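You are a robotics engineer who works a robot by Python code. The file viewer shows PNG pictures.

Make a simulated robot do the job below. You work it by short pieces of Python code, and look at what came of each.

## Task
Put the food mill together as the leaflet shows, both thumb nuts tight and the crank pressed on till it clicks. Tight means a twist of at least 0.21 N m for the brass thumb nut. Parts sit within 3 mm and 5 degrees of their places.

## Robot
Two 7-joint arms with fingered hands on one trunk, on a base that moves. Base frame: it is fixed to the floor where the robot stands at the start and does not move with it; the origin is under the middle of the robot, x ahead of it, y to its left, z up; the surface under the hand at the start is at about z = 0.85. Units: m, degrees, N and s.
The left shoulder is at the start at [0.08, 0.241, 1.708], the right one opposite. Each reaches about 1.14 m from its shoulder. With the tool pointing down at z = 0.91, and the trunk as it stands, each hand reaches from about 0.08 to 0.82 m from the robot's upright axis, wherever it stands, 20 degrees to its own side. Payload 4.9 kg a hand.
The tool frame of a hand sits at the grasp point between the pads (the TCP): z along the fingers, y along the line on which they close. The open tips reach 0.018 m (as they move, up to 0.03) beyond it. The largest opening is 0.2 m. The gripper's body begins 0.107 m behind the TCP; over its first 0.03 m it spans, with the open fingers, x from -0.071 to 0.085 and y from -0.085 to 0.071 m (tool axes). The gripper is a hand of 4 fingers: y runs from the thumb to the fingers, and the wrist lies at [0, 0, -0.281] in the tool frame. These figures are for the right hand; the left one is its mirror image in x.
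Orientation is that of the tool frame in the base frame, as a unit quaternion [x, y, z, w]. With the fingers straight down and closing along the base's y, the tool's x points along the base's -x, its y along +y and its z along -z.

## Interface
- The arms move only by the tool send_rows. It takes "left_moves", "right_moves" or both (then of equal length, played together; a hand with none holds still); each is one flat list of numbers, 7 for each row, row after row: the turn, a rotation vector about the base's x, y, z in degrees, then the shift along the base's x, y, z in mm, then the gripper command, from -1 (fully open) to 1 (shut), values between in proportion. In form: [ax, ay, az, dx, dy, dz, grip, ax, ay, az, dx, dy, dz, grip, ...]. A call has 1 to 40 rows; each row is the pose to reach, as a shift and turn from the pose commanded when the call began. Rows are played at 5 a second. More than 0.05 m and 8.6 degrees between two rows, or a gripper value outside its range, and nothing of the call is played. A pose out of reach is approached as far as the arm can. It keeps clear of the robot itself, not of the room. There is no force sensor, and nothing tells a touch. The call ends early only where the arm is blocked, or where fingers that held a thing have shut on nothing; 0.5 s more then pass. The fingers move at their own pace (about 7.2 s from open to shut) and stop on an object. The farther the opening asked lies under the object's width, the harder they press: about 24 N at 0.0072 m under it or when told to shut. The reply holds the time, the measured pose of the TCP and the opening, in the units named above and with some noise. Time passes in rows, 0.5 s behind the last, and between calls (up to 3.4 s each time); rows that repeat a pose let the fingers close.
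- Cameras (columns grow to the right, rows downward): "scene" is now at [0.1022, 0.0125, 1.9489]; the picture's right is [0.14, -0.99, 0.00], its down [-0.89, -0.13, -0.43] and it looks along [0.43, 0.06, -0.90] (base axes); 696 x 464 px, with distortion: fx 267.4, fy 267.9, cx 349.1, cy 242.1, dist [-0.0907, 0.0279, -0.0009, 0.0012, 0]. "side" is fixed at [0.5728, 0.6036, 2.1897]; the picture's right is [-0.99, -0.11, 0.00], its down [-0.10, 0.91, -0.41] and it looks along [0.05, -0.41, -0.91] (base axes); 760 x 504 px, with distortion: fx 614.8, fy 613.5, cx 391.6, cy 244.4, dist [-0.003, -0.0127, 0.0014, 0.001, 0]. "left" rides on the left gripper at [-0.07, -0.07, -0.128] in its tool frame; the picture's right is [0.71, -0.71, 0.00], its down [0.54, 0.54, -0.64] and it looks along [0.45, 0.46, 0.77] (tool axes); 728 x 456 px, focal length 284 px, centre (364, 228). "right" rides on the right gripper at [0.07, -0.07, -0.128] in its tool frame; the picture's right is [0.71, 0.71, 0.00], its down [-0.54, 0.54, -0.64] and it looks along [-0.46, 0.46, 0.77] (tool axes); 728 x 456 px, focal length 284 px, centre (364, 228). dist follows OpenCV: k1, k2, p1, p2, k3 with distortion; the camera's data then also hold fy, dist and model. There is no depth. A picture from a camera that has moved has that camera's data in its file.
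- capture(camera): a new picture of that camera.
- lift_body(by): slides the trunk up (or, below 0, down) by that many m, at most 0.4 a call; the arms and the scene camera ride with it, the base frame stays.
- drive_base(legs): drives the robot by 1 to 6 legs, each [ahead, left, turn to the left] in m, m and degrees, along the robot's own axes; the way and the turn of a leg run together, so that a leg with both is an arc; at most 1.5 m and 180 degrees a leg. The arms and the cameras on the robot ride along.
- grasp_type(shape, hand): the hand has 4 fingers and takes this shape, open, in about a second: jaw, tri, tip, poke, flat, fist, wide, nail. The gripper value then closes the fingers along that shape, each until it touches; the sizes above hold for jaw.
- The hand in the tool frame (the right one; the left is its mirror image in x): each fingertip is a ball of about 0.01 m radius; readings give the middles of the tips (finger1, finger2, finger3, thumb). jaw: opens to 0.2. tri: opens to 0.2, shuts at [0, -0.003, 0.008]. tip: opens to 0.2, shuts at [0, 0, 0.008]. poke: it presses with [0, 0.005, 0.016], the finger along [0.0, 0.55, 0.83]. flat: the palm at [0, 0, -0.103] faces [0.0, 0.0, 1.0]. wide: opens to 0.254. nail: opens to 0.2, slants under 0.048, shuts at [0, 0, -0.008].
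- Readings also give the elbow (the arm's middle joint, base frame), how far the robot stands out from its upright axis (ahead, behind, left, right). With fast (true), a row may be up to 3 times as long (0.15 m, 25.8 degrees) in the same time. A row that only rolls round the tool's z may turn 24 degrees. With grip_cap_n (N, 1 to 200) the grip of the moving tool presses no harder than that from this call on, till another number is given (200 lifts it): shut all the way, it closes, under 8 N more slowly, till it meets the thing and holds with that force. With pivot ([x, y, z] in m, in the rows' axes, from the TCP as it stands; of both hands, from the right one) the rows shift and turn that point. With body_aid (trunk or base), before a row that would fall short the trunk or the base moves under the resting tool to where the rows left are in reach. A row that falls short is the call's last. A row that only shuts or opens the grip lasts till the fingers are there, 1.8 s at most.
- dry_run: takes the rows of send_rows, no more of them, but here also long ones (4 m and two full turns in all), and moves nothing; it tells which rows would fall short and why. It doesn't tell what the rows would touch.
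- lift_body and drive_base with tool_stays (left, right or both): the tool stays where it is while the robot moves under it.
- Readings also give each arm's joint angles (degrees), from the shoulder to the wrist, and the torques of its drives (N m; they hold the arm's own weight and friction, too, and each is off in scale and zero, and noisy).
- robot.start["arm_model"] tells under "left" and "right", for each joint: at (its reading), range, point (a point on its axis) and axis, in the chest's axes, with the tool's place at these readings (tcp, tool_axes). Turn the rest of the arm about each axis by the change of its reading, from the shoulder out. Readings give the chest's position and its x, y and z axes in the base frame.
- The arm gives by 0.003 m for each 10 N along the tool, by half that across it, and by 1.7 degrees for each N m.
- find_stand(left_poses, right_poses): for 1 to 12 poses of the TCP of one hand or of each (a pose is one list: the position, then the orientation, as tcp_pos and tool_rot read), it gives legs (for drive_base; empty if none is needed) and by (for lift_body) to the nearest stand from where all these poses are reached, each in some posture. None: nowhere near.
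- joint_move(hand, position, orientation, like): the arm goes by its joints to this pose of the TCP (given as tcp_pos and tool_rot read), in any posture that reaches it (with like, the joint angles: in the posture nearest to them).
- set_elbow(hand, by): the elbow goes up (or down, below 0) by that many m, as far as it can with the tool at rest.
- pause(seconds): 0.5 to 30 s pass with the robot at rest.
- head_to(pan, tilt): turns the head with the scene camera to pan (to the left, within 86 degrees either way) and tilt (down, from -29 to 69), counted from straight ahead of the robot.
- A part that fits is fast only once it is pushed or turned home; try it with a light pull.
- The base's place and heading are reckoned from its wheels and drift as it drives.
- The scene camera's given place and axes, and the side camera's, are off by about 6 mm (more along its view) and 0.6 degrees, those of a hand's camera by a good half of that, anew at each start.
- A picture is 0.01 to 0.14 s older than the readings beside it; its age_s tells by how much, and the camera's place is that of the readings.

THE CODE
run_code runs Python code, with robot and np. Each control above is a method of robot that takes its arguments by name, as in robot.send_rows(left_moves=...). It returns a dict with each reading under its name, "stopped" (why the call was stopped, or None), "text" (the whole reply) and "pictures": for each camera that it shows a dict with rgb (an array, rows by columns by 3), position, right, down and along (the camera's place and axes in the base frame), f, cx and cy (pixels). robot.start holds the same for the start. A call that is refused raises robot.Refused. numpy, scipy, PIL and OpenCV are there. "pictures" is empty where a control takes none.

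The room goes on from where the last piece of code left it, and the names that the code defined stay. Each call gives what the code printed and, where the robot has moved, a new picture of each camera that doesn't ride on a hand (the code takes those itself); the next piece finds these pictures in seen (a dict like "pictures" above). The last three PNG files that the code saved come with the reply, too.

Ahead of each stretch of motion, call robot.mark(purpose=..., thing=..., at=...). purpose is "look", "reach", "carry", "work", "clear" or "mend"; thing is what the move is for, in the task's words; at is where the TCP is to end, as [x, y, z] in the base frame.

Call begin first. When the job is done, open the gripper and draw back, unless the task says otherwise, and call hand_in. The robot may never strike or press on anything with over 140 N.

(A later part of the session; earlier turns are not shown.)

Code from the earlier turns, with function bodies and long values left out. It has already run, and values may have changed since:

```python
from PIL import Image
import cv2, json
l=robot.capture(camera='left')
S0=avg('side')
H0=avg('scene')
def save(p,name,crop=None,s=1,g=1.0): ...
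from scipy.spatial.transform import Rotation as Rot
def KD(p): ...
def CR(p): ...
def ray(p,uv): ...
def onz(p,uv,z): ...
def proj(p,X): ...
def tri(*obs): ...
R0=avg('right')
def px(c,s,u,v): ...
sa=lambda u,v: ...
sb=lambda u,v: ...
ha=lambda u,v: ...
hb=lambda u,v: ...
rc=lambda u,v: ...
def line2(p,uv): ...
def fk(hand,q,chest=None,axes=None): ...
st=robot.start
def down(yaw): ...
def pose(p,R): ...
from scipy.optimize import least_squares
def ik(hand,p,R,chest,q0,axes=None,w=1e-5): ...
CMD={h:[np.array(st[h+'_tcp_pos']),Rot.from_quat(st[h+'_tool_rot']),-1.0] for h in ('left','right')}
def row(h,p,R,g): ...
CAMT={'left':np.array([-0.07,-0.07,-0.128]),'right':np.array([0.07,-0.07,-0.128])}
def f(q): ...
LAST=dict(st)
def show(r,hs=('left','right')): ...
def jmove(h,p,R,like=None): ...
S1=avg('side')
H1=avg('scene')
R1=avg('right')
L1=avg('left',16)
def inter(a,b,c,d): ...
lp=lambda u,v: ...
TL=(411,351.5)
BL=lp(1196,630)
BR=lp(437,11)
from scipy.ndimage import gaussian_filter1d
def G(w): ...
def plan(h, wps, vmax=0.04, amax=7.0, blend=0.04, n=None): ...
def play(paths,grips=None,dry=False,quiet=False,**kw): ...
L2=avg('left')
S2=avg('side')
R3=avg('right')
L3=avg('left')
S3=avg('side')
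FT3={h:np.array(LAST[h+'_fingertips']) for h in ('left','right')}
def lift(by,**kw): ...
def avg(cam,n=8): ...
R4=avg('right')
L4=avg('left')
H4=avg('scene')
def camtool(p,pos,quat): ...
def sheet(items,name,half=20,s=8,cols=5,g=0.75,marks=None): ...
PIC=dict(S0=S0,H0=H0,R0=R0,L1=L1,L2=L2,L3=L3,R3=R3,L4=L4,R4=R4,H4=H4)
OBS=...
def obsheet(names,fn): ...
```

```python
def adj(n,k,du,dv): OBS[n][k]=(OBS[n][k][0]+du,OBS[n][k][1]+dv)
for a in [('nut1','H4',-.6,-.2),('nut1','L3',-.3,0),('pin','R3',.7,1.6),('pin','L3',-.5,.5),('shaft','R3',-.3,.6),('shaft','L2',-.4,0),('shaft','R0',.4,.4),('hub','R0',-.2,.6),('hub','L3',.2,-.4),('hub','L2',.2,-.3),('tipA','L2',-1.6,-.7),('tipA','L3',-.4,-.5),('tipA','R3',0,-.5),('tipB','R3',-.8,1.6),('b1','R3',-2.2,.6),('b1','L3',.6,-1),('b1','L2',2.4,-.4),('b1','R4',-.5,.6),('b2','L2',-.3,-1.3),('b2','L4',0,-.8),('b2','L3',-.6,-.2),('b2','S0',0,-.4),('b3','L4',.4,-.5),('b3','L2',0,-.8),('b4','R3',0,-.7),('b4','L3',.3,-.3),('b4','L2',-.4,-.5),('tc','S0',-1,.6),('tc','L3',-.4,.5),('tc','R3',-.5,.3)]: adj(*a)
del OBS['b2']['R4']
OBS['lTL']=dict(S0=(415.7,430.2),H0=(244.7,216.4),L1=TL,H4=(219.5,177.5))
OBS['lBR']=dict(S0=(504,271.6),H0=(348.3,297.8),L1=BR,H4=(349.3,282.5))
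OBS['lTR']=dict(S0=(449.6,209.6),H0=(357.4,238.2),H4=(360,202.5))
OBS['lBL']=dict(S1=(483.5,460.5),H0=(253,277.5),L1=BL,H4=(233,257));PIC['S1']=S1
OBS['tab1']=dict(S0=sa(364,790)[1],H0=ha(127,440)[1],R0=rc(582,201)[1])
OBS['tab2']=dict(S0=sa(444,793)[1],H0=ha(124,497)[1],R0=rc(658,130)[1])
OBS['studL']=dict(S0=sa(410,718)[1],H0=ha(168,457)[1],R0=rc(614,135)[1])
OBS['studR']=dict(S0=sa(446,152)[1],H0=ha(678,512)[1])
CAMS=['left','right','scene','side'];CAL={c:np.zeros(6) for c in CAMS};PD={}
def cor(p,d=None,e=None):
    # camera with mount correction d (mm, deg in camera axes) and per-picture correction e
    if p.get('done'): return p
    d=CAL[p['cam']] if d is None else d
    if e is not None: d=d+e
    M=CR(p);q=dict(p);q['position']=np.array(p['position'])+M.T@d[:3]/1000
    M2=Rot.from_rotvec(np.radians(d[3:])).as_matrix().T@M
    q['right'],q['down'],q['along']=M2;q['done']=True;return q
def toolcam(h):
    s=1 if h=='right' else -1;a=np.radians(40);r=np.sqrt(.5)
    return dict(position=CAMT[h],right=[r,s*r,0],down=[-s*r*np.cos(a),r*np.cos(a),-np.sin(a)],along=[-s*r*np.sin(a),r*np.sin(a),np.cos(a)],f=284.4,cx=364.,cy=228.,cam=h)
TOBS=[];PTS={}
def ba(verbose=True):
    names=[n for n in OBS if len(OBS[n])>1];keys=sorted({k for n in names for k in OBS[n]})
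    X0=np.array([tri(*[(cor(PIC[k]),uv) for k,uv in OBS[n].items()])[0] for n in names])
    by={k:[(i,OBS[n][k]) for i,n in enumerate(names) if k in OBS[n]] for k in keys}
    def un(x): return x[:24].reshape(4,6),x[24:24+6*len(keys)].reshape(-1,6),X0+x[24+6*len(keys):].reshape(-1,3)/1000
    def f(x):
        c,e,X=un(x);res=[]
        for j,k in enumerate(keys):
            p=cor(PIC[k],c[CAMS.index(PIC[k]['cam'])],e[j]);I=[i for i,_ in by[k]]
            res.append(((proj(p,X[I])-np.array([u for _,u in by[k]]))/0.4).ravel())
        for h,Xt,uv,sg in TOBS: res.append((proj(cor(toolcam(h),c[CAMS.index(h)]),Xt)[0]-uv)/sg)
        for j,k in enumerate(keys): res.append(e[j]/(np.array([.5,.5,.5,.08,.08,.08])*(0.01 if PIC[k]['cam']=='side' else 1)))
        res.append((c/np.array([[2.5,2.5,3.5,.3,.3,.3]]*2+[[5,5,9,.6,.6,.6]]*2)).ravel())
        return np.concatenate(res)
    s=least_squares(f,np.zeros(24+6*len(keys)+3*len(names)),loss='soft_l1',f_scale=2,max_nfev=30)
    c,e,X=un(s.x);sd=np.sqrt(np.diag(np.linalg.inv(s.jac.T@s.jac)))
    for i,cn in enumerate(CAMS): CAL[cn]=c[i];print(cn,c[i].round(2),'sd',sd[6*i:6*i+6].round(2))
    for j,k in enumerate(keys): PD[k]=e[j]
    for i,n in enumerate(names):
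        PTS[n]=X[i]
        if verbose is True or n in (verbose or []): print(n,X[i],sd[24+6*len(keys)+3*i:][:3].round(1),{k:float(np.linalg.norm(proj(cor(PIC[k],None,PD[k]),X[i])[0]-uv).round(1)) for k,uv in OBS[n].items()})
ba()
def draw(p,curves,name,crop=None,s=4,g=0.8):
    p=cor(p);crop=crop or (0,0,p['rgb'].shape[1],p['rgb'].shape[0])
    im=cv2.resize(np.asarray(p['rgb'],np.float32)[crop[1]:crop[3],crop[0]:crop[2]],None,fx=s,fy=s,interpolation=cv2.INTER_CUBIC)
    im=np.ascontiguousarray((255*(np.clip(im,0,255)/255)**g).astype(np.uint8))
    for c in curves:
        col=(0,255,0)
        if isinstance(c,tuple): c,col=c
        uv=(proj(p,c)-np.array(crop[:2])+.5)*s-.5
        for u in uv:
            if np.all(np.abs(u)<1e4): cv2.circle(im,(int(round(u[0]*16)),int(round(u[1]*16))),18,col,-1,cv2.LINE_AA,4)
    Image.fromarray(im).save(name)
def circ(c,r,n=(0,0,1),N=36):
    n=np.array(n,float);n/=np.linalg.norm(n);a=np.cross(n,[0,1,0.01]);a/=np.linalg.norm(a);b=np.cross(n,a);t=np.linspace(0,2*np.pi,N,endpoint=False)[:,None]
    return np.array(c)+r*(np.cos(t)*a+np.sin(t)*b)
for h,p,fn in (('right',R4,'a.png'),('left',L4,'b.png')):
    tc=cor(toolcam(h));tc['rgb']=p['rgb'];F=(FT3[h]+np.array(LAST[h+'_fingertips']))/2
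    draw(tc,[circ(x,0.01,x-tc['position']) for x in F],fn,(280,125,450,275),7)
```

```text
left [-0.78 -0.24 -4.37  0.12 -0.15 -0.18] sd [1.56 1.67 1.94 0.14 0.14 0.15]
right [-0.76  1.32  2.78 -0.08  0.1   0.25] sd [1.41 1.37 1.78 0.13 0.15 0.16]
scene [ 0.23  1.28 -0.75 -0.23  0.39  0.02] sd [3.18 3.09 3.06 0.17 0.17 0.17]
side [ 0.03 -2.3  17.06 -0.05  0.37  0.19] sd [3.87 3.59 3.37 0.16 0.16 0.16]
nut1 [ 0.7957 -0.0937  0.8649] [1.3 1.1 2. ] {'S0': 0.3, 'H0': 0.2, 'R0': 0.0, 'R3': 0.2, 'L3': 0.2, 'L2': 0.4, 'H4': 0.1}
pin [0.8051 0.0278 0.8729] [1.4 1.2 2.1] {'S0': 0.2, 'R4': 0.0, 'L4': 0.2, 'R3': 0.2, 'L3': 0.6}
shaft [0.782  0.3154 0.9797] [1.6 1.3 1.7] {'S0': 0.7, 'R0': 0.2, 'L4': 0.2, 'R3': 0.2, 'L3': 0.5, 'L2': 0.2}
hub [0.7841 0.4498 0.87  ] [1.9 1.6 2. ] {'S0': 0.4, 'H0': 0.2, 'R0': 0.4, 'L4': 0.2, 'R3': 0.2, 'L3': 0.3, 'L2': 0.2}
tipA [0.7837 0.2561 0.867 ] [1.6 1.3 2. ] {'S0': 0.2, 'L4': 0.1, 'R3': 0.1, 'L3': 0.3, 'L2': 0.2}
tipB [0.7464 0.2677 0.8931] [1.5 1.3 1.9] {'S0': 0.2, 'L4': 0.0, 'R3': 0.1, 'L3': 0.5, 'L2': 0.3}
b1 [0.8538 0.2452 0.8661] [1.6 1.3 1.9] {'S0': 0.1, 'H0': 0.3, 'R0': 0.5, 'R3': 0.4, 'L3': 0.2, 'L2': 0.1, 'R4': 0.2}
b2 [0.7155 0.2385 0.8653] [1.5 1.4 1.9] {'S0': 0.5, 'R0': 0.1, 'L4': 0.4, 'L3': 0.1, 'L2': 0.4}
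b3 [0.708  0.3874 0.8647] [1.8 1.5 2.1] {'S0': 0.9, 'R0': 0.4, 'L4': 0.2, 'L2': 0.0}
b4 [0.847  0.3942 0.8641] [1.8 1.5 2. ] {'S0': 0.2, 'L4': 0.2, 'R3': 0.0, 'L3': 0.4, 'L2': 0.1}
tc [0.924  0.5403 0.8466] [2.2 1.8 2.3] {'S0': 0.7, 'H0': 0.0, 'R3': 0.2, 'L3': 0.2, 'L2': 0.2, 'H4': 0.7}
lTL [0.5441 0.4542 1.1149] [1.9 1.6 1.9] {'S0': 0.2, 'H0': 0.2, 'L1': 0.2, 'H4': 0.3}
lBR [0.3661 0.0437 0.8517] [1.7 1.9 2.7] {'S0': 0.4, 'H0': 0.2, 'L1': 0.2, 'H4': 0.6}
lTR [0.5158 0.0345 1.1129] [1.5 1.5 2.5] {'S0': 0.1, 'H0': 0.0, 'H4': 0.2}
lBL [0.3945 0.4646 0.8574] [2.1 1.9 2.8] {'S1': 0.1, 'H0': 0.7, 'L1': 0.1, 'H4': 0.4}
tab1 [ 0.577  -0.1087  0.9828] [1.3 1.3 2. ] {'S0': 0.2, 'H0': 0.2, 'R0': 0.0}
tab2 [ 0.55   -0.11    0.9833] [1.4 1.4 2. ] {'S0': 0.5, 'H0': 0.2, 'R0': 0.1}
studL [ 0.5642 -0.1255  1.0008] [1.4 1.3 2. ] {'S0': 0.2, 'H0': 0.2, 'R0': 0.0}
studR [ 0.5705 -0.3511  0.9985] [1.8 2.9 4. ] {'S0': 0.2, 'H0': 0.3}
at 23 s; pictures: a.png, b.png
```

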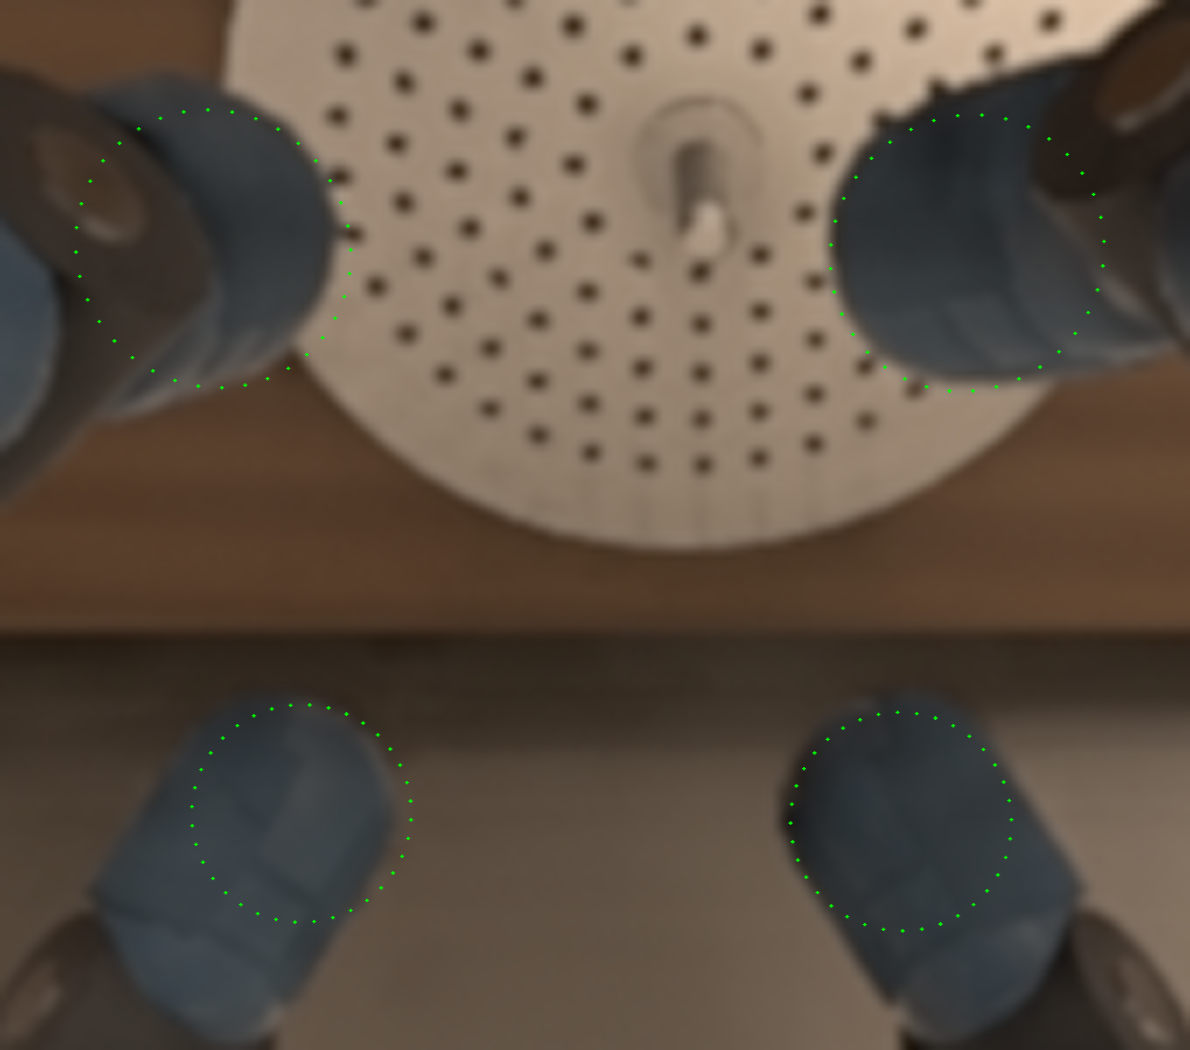

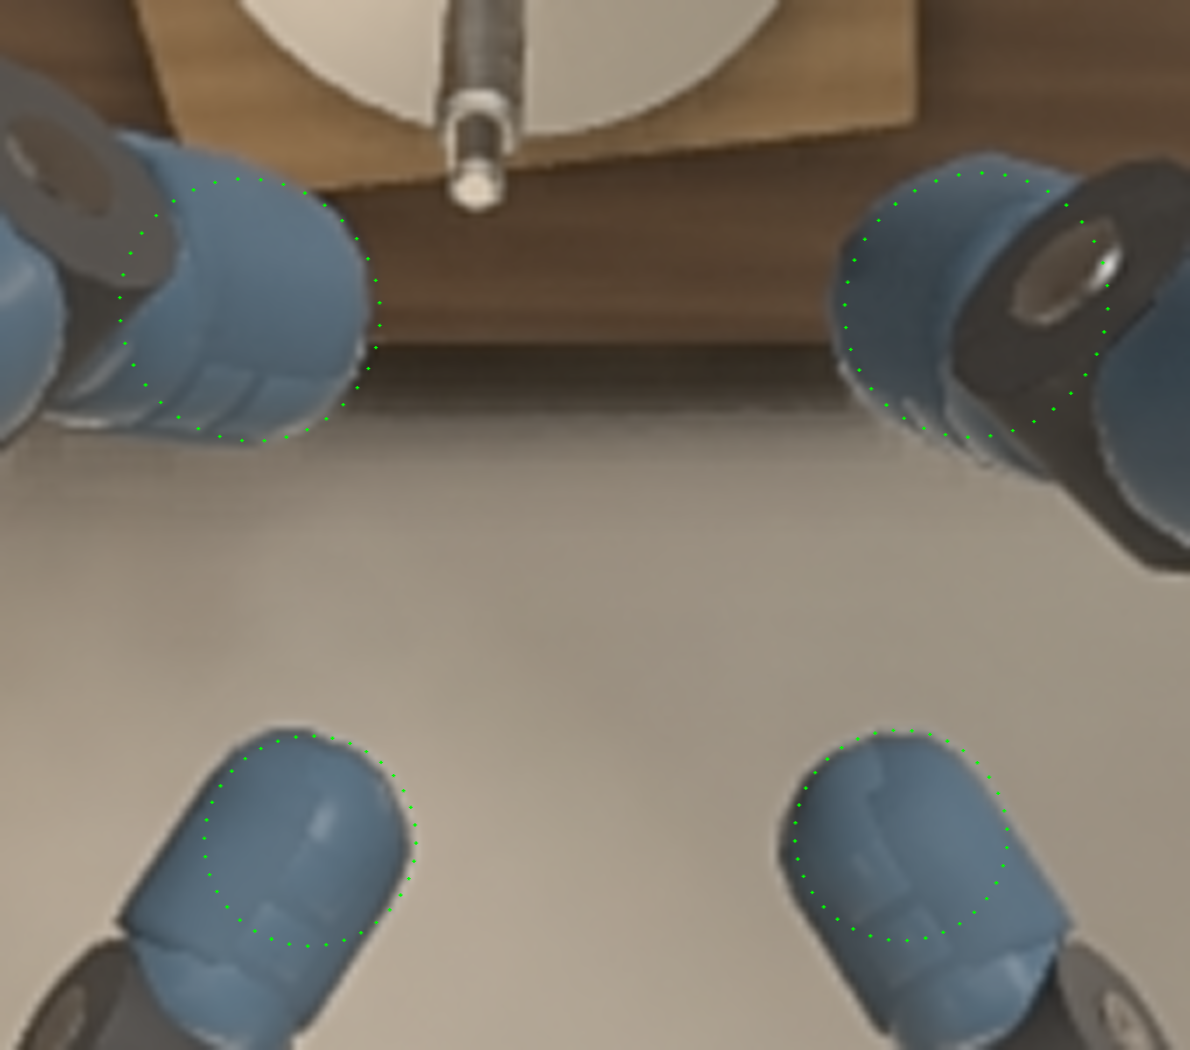

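```python
for h,offs in (('right',[(-14,-18),(-2,-8),(-18,-14),(-6,-18)]),('left',[(-8,-5),(-10,-3),(-7,-4),(-13,1)])):
    tc=cor(toolcam(h));F=(FT3[h]+np.array(LAST[h+'_fingertips']))/2;uv=proj(tc,F)
    for x,u in zip(F,uv):
        i=(0 if u[1]<200 else 2)+(0 if u[0]<364 else 1)
        TOBS.append((h,x,u+np.array(offs[i])/7,1.3))
ba()
from scipy.ndimage import map_coordinates,gaussian_filter
def edges(p,pts,nrm,w=3,sign=0,ch=None,thr=4):
    # search image edges along projected normals; returns found uv, valid
    g=np.asarray(p['rgb'],float);g=g.mean(2) if ch is None else g@np.array(ch)
    a=proj(p,pts);out=[];ok=[];t=np.arange(-w,w+.01,.1)
    for u,n in zip(a,nrm):
        s=u+t[:,None]*n
        v=map_coordinates(g,[s[:,1],s[:,0]],order=1,mode='nearest');d=gaussian_filter1d(v,6,order=1,mode='nearest')*10
        d=np.abs(d) if sign==0 else d*sign;i=np.argmax(d)
        out.append(s[i]);ok.append(d[i]>thr and 2<i<len(t)-3 and 1<s[i,0]<g.shape[1]-2 and 1<s[i,1]<g.shape[0]-2)
    return np.array(out),np.array(ok)
def nrm2(p,P):
    a=proj(p,P);t=np.roll(a,-1,0)-np.roll(a,1,0);n=np.c_[t[:,1],-t[:,0]];n/=np.linalg.norm(n,axis=1)[:,None]
    return n*np.sign(((a-a.mean(0))*n).sum(1))[:,None]
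def fitcirc(ps,c,r,free=(0,1,2,3),sign=-1,N=90,w=3,mask=None,nv=(0,0),thr=4,ch=None,it=3):
    ps=[cor(p) for p in ps];x=np.r_[c,r,nv].astype(float);free=list(free)
    C=lambda x:circ(x[:3],x[3],(x[4],x[5],1),N)
    for k in range(it):
        E=[]
        for j,p in enumerate(ps):
            P=C(x);n=nrm2(p,P);uv,ok=edges(p,P,n,w if k==0 else min(w,2),sign,ch,thr)
            if mask is not None: ok&=mask(j,P,uv)
            E.append((uv,ok,n))
        def f(y):
            z=x.copy();z[free]=y
            return np.concatenate([((proj(p,C(z))-uv)*n).sum(1)[ok] for p,(uv,ok,n) in zip(ps,E)])
        s=least_squares(f,x[free],loss='cauchy',f_scale=0.3,x_scale=1e-3);x[free]=s.x
    print('  circ',x.round(4),'n',[int(e[1].sum()) for e in E],'mad',np.median(np.abs(s.fun)).round(2));return x
pc=lambda k:cor(PIC[k],None,PD.get(k))
xd=fitcirc([pc(k) for k in ('R4','L4','R3','L3','R0','S0')],[*PTS['pin'][:2],0.851],0.0645)
pg=np.array([xd[0],xd[1],xd[2]+0.0215])
pr=plan('right',[(pg+[0,0,0.04],down(-49)),(pg,down(-49))],vmax=0.015,blend=0.02)
play({'right':pr},{'right':G(0.026)},dry=True)
```

```text
left [-0.   -0.07 -4.34  0.08 -0.15 -0.22] sd [0.56 0.55 1.21 0.12 0.13 0.12]
right [ 0.06  2.36  3.07 -0.07  0.07  0.2 ] sd [0.58 0.55 1.14 0.12 0.13 0.13]
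scene [-0.4   1.22 -0.72 -0.21  0.4  -0.03] sd [3.05 2.92 2.4  0.17 0.17 0.15]
side [ 0.18 -1.34 16.13 -0.03  0.34  0.19] sd [3.82 3.37 2.45 0.15 0.16 0.13]
nut1 [ 0.7964 -0.093   0.8654] [1.  0.8 1.5] {'S0': 0.2, 'H0': 0.2, 'R0': 0.1, 'R3': 0.3, 'L3': 0.2, 'L2': 0.4, 'H4': 0.1}
pin [0.8058 0.0284 0.8733] [1.  0.7 1.7] {'S0': 0.2, 'R4': 0.1, 'L4': 0.2, 'R3': 0.2, 'L3': 0.6}
shaft [0.7826 0.316  0.9798] [0.9 0.7 1.1] {'S0': 0.7, 'R0': 0.3, 'L4': 0.2, 'R3': 0.1, 'L3': 0.5, 'L2': 0.2}
hub [0.7846 0.4505 0.87  ] [1.2 1.  1.6] {'S0': 0.5, 'H0': 0.2, 'R0': 0.4, 'L4': 0.2, 'R3': 0.2, 'L3': 0.3, 'L2': 0.2}
tipA [0.7843 0.2567 0.8672] [1.  0.8 1.4] {'S0': 0.2, 'L4': 0.1, 'R3': 0.1, 'L3': 0.3, 'L2': 0.2}
tipB [0.747  0.2683 0.8932] [1.  0.7 1.3] {'S0': 0.2, 'L4': 0.1, 'R3': 0.1, 'L3': 0.5, 'L2': 0.3}
b1 [0.8544 0.2458 0.8663] [1.1 0.8 1.4] {'S0': 0.1, 'H0': 0.3, 'R0': 0.5, 'R3': 0.4, 'L3': 0.2, 'L2': 0.1, 'R4': 0.1}
b2 [0.7161 0.2391 0.8655] [1.  0.8 1.4] {'S0': 0.4, 'R0': 0.1, 'L4': 0.4, 'L3': 0.1, 'L2': 0.3}
b3 [0.7085 0.388  0.8646] [1.1 0.9 1.6] {'S0': 0.9, 'R0': 0.4, 'L4': 0.1, 'L2': 0.0}
b4 [0.8476 0.3949 0.8641] [1.2 1.  1.6] {'S0': 0.2, 'L4': 0.2, 'R3': 0.0, 'L3': 0.4, 'L2': 0.1}
tc [0.9246 0.541  0.8465] [1.6 1.3 1.9] {'S0': 0.7, 'H0': 0.1, 'R3': 0.2, 'L3': 0.3, 'L2': 0.2, 'H4': 0.7}
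lTL [0.5443 0.455  1.1146] [1.4 0.9 1.4] {'S0': 0.1, 'H0': 0.2, 'L1': 0.1, 'H4': 0.3}
lBR [0.3666 0.044  0.8514] [1.1 1.5 2.4] {'S0': 0.4, 'H0': 0.2, 'L1': 0.2, 'H4': 0.6}
lTR [0.5162 0.035  1.1131] [1.1 1.2 2.2] {'S0': 0.1, 'H0': 0.0, 'H4': 0.2}
lBL [0.3948 0.4652 0.8568] [1.4 1.3 2.4] {'S1': 0.0, 'H0': 0.7, 'L1': 0.2, 'H4': 0.4}
tab1 [ 0.5775 -0.108   0.9834] [0.9 0.9 1.6] {'S0': 0.2, 'H0': 0.2, 'R0': 0.0}
tab2 [ 0.5506 -0.1093  0.9839] [0.9 0.9 1.6] {'S0': 0.5, 'H0': 0.2, 'R0': 0.1}
studL [ 0.5647 -0.1248  1.0014] [0.9 0.9 1.6] {'S0': 0.1, 'H0': 0.2, 'R0': 0.0}
studR [ 0.5711 -0.3504  0.9993] [1.5 2.7 3.8] {'S0': 0.2, 'H0': 0.3}
  circ [0.805  0.0284 0.8515 0.0642 0.     0.    ] n [70, 79, 90, 90, 90, 90] mad 0.2
11 rows: every row is in reach
right fingertips at the last pose, as now bent (base frame): [[0.778, 0.057, 0.865], [0.833, 0.053, 0.865], [0.829, -0.002, 0.865], [0.773, 0.001, 0.864]]
at 23 s; pictures: scene, side
```

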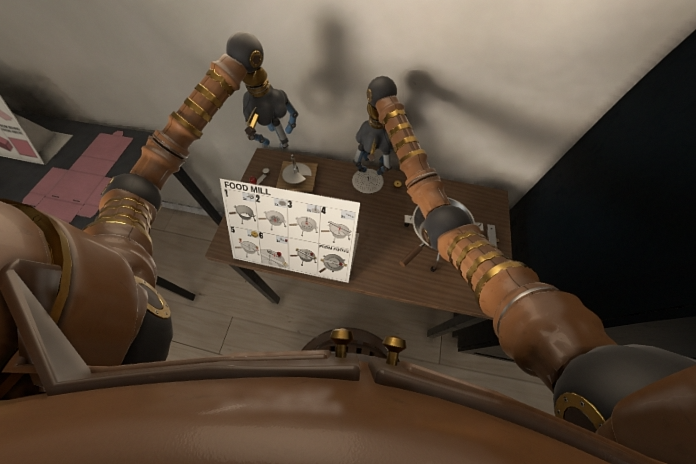

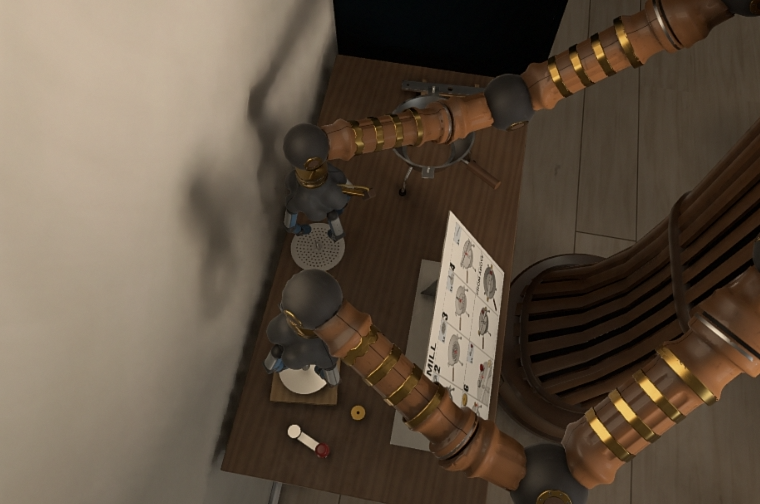

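```python
def mark(pu,th,at): robot.mark(purpose=pu,thing=th,at=[float(x) for x in at])
pg=np.array([0.806,0.0286,0.873])
pr=plan('right',[(pg+[0,0,0.04],down(-49)),(pg,down(-49))],vmax=0.015,blend=0.02)
mark('reach','sieve disc',pg)
r=play({'right':pr},{'right':G(0.026)})
print(r['right_fingertips'])
R5=avg('right');L5=avg('left');save(R5,'a.png',(230,70,500,320),4);save(L5,'b.png',(40,50,240,220),5)
xd5=fitcirc([R5],xd[:3],0.0642,free=(0,1,2),w=5)
```

```text
t 25.1 stopped None chest [0.0094, 0.0033, 1.4881] base [-0.001, -0.002, -0.2]
right tcp [0.8042, 0.0291, 0.8722] err mm [-1.8  0.5 -0.8] rot err [-0.01  0.26  0.07] w 0.0255
   q [-12.6, 48.4, -22.2, 40.6, 16.4, -86.9, -14.3] tq [1.15, 52.51, 4.92, 18.5, 0.03, 0.02, -0.03] elbow [0.4272, -0.1488, 1.2223]
[[0.0232, -0.0003, 0.0083], [0.0006, 0.022, 0.0083], [-0.0219, 0.0, 0.0081], [0.0002, -0.0235, 0.0074]]
  circ [0.805  0.0276 0.8518 0.0642 0.     0.    ] n [67] mad 0.12
at 25 s; pictures: scene, side, a.png, b.png
```

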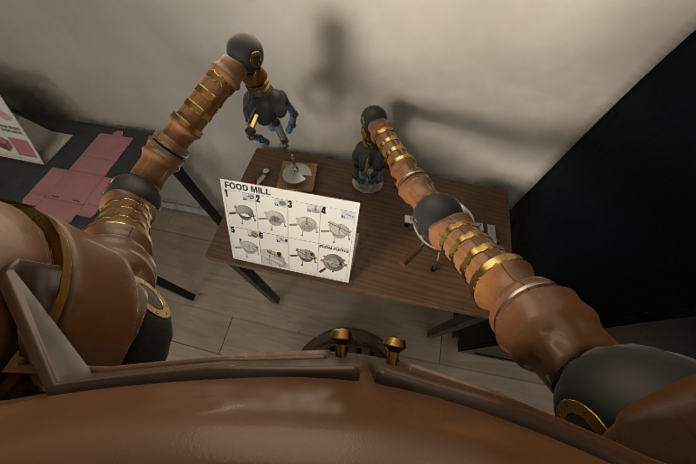

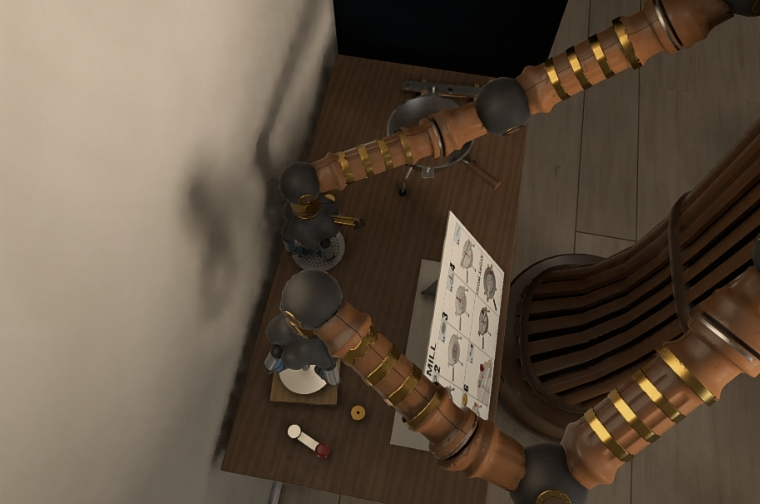

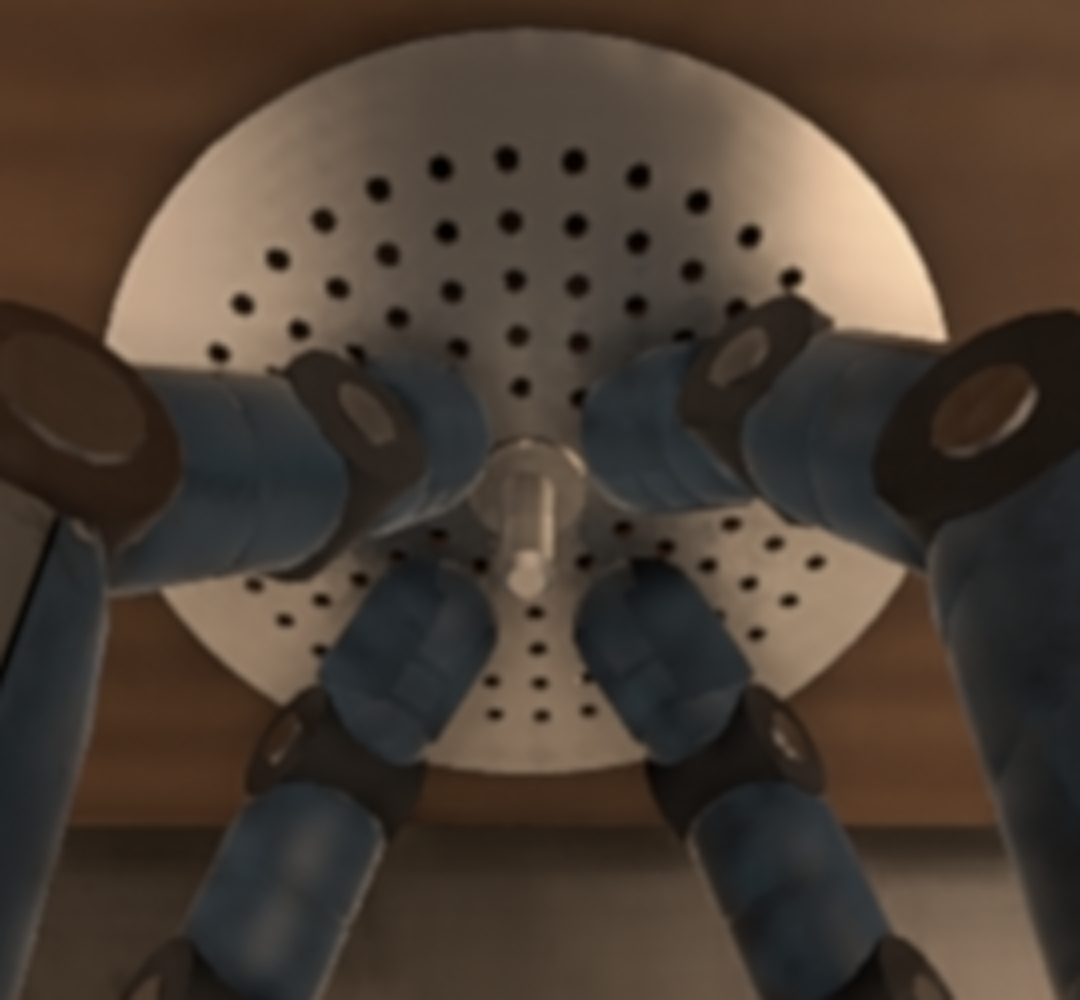

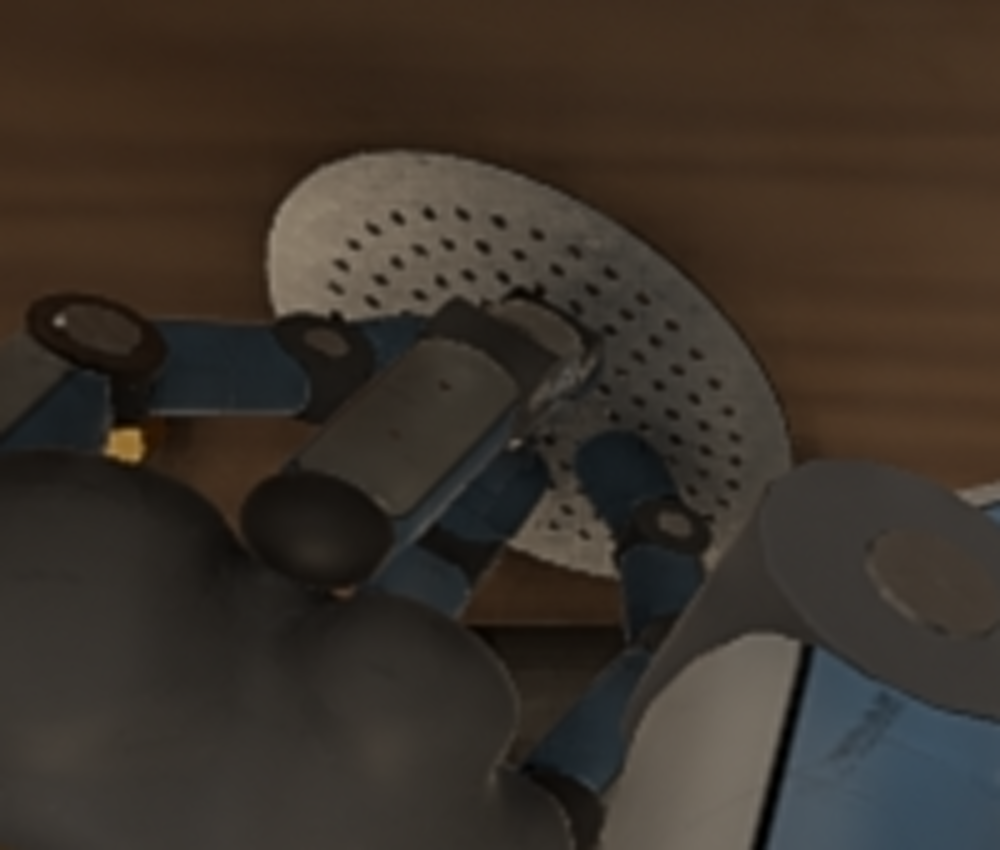

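```python
def grip(h,g,n=1,**kw):
    r=play({h:[(CMD[h][0],CMD[h][1])]*n},{h:g},**kw);print('   tips',r[h+'_fingertips']);return r
r=grip('right',1.0,2)
R6=avg('right');save(R6,'a.png',(230,70,500,320),4)
xr=fitcirc([pc('S0'),pc('H0'),pc('R0')],[0.568,-0.2376,0.984],0.102,w=3)
xi=fitcirc([pc('S0'),pc('H0'),pc('R0')],[0.568,-0.2376,0.905],0.058,w=4,sign=1,ch=[-1,0,1],thr=1)
draw(pc('S0'),[circ(xr[:3],xr[3]),circ(xi[:3],xi[3])],'b.png',(370,65,520,210),6,0.6)
draw(pc('H0'),[circ(xr[:3],xr[3]),circ(xi[:3],xi[3])],'c.png',(380,195,480,300),8,0.6)
```

```text
t 26.9 stopped None chest [0.0092, 0.0032, 1.4881] base [-0.001, -0.002, -0.2]
right tcp [0.8039, 0.0288, 0.872] err mm [-2.1  0.2 -1. ] rot err [-0.06  0.15  0.07] w 0.0032
   q [-12.5, 48.3, -22.2, 40.7, 16.4, -86.9, -14.2] tq [0.3, 54.29, 5.37, 18.28, 0.12, 0.25, -0.08] elbow [0.4302, -0.1487, 1.2181]
   tips [[0.0105, 0.001, 0.0084], [0.0001, 0.0102, 0.0075], [-0.0115, -0.0002, 0.0077], [0.0005, -0.0113, 0.0077]]
  circ [ 0.5675 -0.2369  0.9847  0.1036  0.      0.    ] n [72, 86, 28] mad 0.22
  circ [ 0.5681 -0.2374  0.9036  0.054   0.      0.    ] n [90, 90, 12] mad 0.2
at 27 s; pictures: scene, side, a.png, b.png, c.png
```

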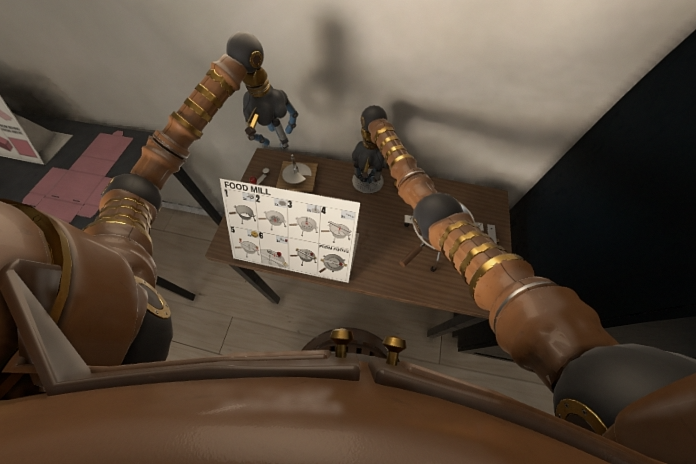

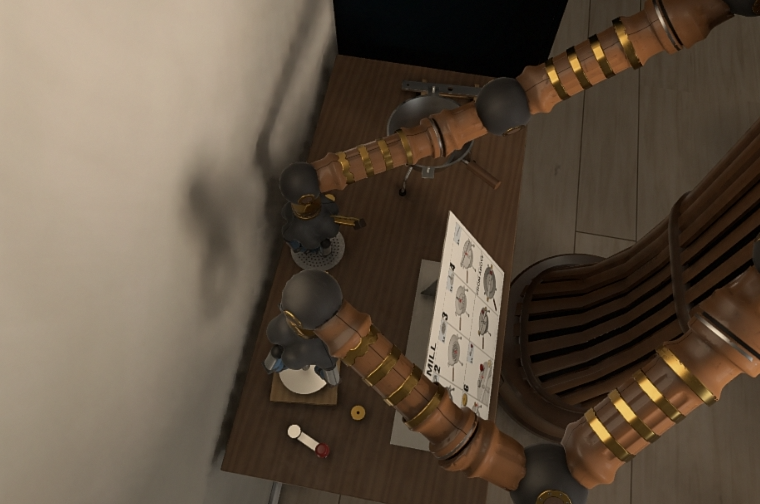

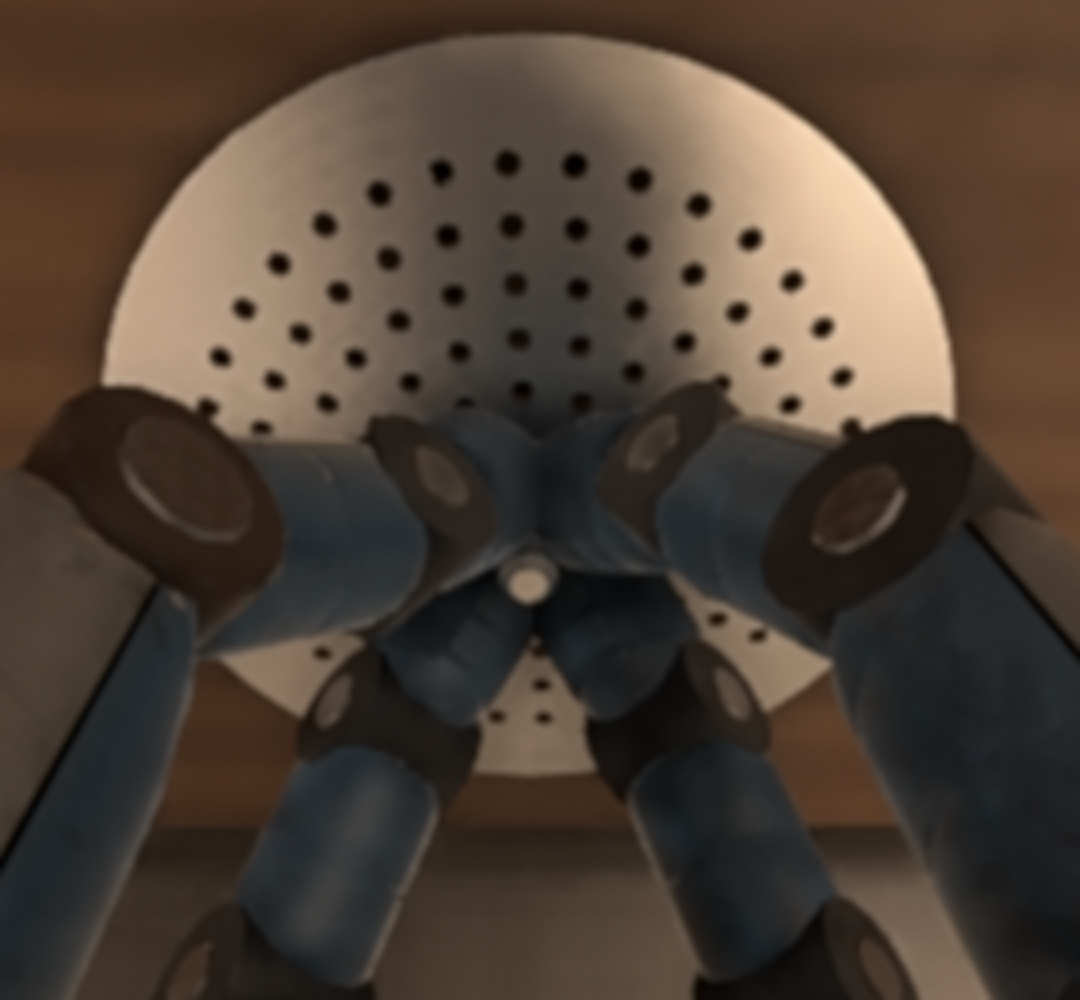

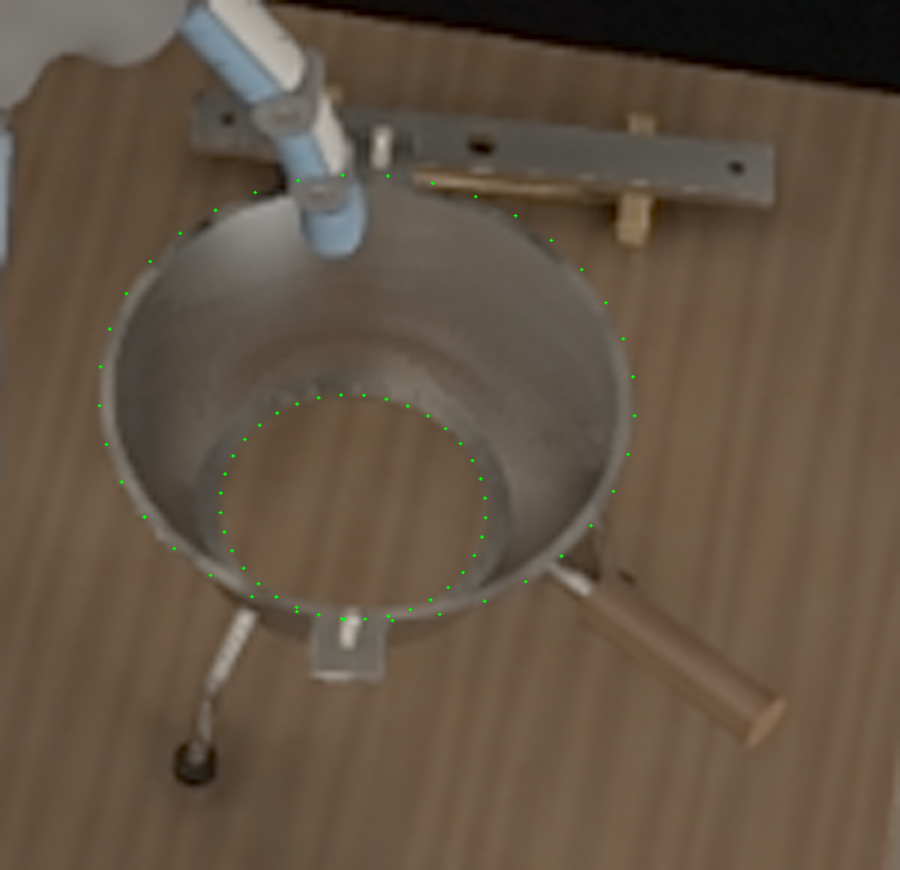

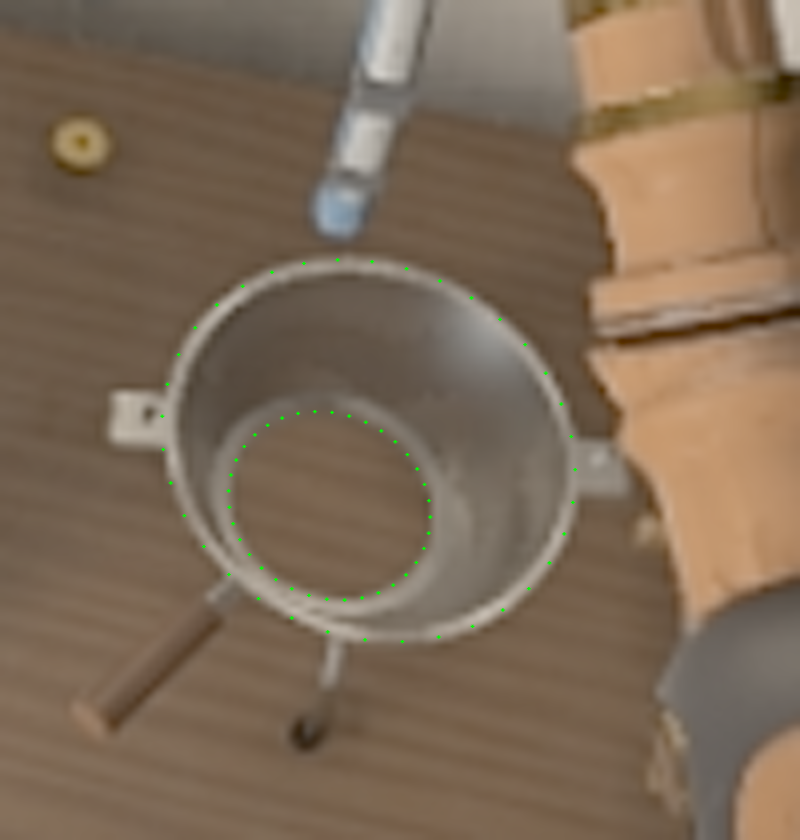

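```python
BC=np.array([0.5677,-0.2372])
def intool(p):
    t=cor(toolcam(p['cam']));t['rgb']=p['rgb'];return t
mark('carry','sieve disc',[*BC,0.928])
r=play({'right':plan('right',[(pg+[-0.002,0,0.025],down(-49))],vmax=0.01)})
R7=avg('right');save(R7,'a.png',(230,70,500,320),3)
for p in (R6,R7): xt=fitcirc([intool(p)],[0,0,0.0205],0.0642,free=(0,1,2),w=5)
pr=plan('right',[([0.785,0.01,1.04],down(-49)),([*BC,1.04],down(-49)),([*BC,0.99],down(-49))],vmax=0.03,blend=0.04)
play({'right':pr},dry=True)
```

```text
t 28.2 stopped None chest [0.0081, 0.0031, 1.4864] base [-0.001, -0.002, -0.2]
right tcp [0.803, 0.0284, 0.8981] err mm [-1.  -0.2  0.1] rot err [-0.1   0.05  0.07] w 0.0028
   q [-11.6, 47.3, -22.2, 46.4, 16.1, -91.2, -13.6] tq [-0.17, 54.78, 5.86, 19.33, 0.24, 0.04, -0.05] elbow [0.4241, -0.1534, 1.2112]
  circ [-0.0016  0.0002  0.0219  0.0642  0.      0.    ] n [57] mad 0.1
  circ [-0.0016  0.0002  0.0219  0.0642  0.      0.    ] n [57] mad 0.1
23 rows: every row is in reach
right fingertips at the last pose, as now bent (base frame): [[0.56, -0.23, 0.982], [0.574, -0.231, 0.982], [0.573, -0.246, 0.982], [0.558, -0.245, 0.982]]
at 28 s; pictures: scene, side, a.png
```

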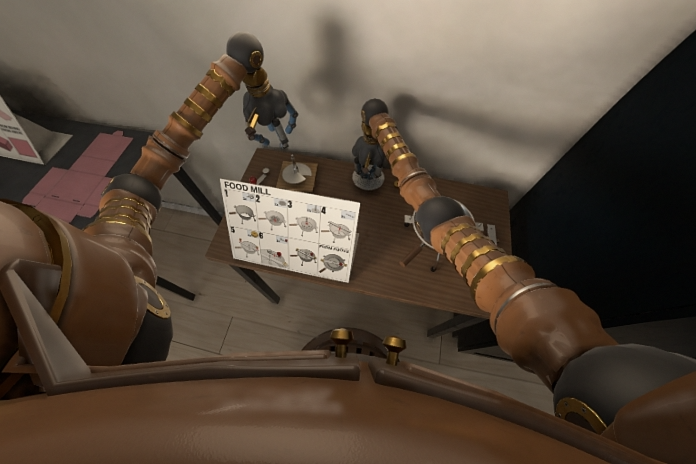

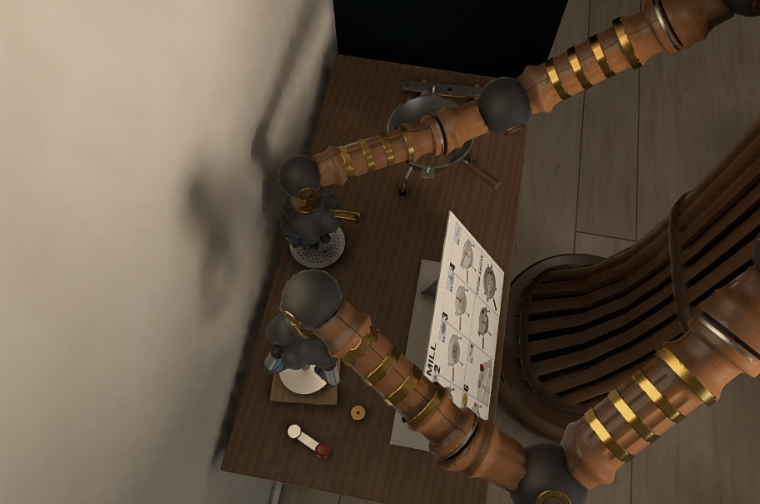

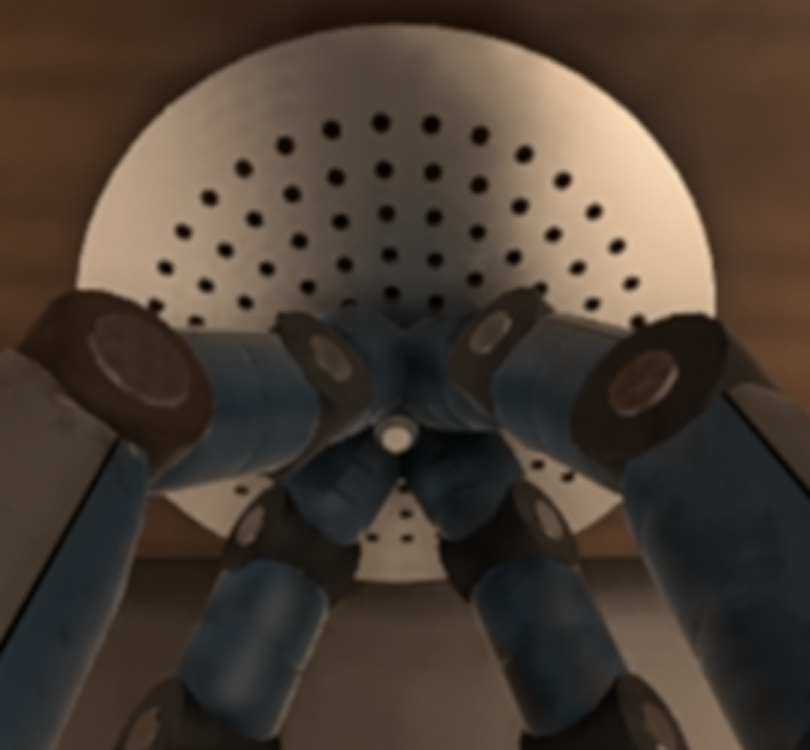

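```python
pr=plan('right',[([0.785,0.01,1.035],down(-49)),([0.64,-0.165,1.035],down(-49))],vmax=0.03,blend=0.04)
r=play({'right':pr})
R8=avg('right');S8=avg('side');H8=avg('scene');save(R8,'a.png',None,2)
print(onz(cor(H0),(445.5,353),0),onz(cor(H4),(458,352),0))
```

```text
t 32.7 stopped None chest [0.0066, 0.002, 1.4888] base [-0.001, -0.002, -0.2]
right tcp [0.6393, -0.1656, 1.0356] err mm [-0.7 -0.6  0.6] rot err [-0.01  0.26  0.07] w 0.0024
   q [41.8, 43.1, -70.6, 106.2, 45.2, -114.8, 4.4] tq [0.17, 35.67, 13.88, 13.99, 0.13, 0.04, -0.04] elbow [0.3411, -0.4226, 1.1732]
[ 0.2797 -0.6492  0.    ] [ 0.2736 -0.6525  0.    ]
at 33 s; pictures: scene, side, a.png
```

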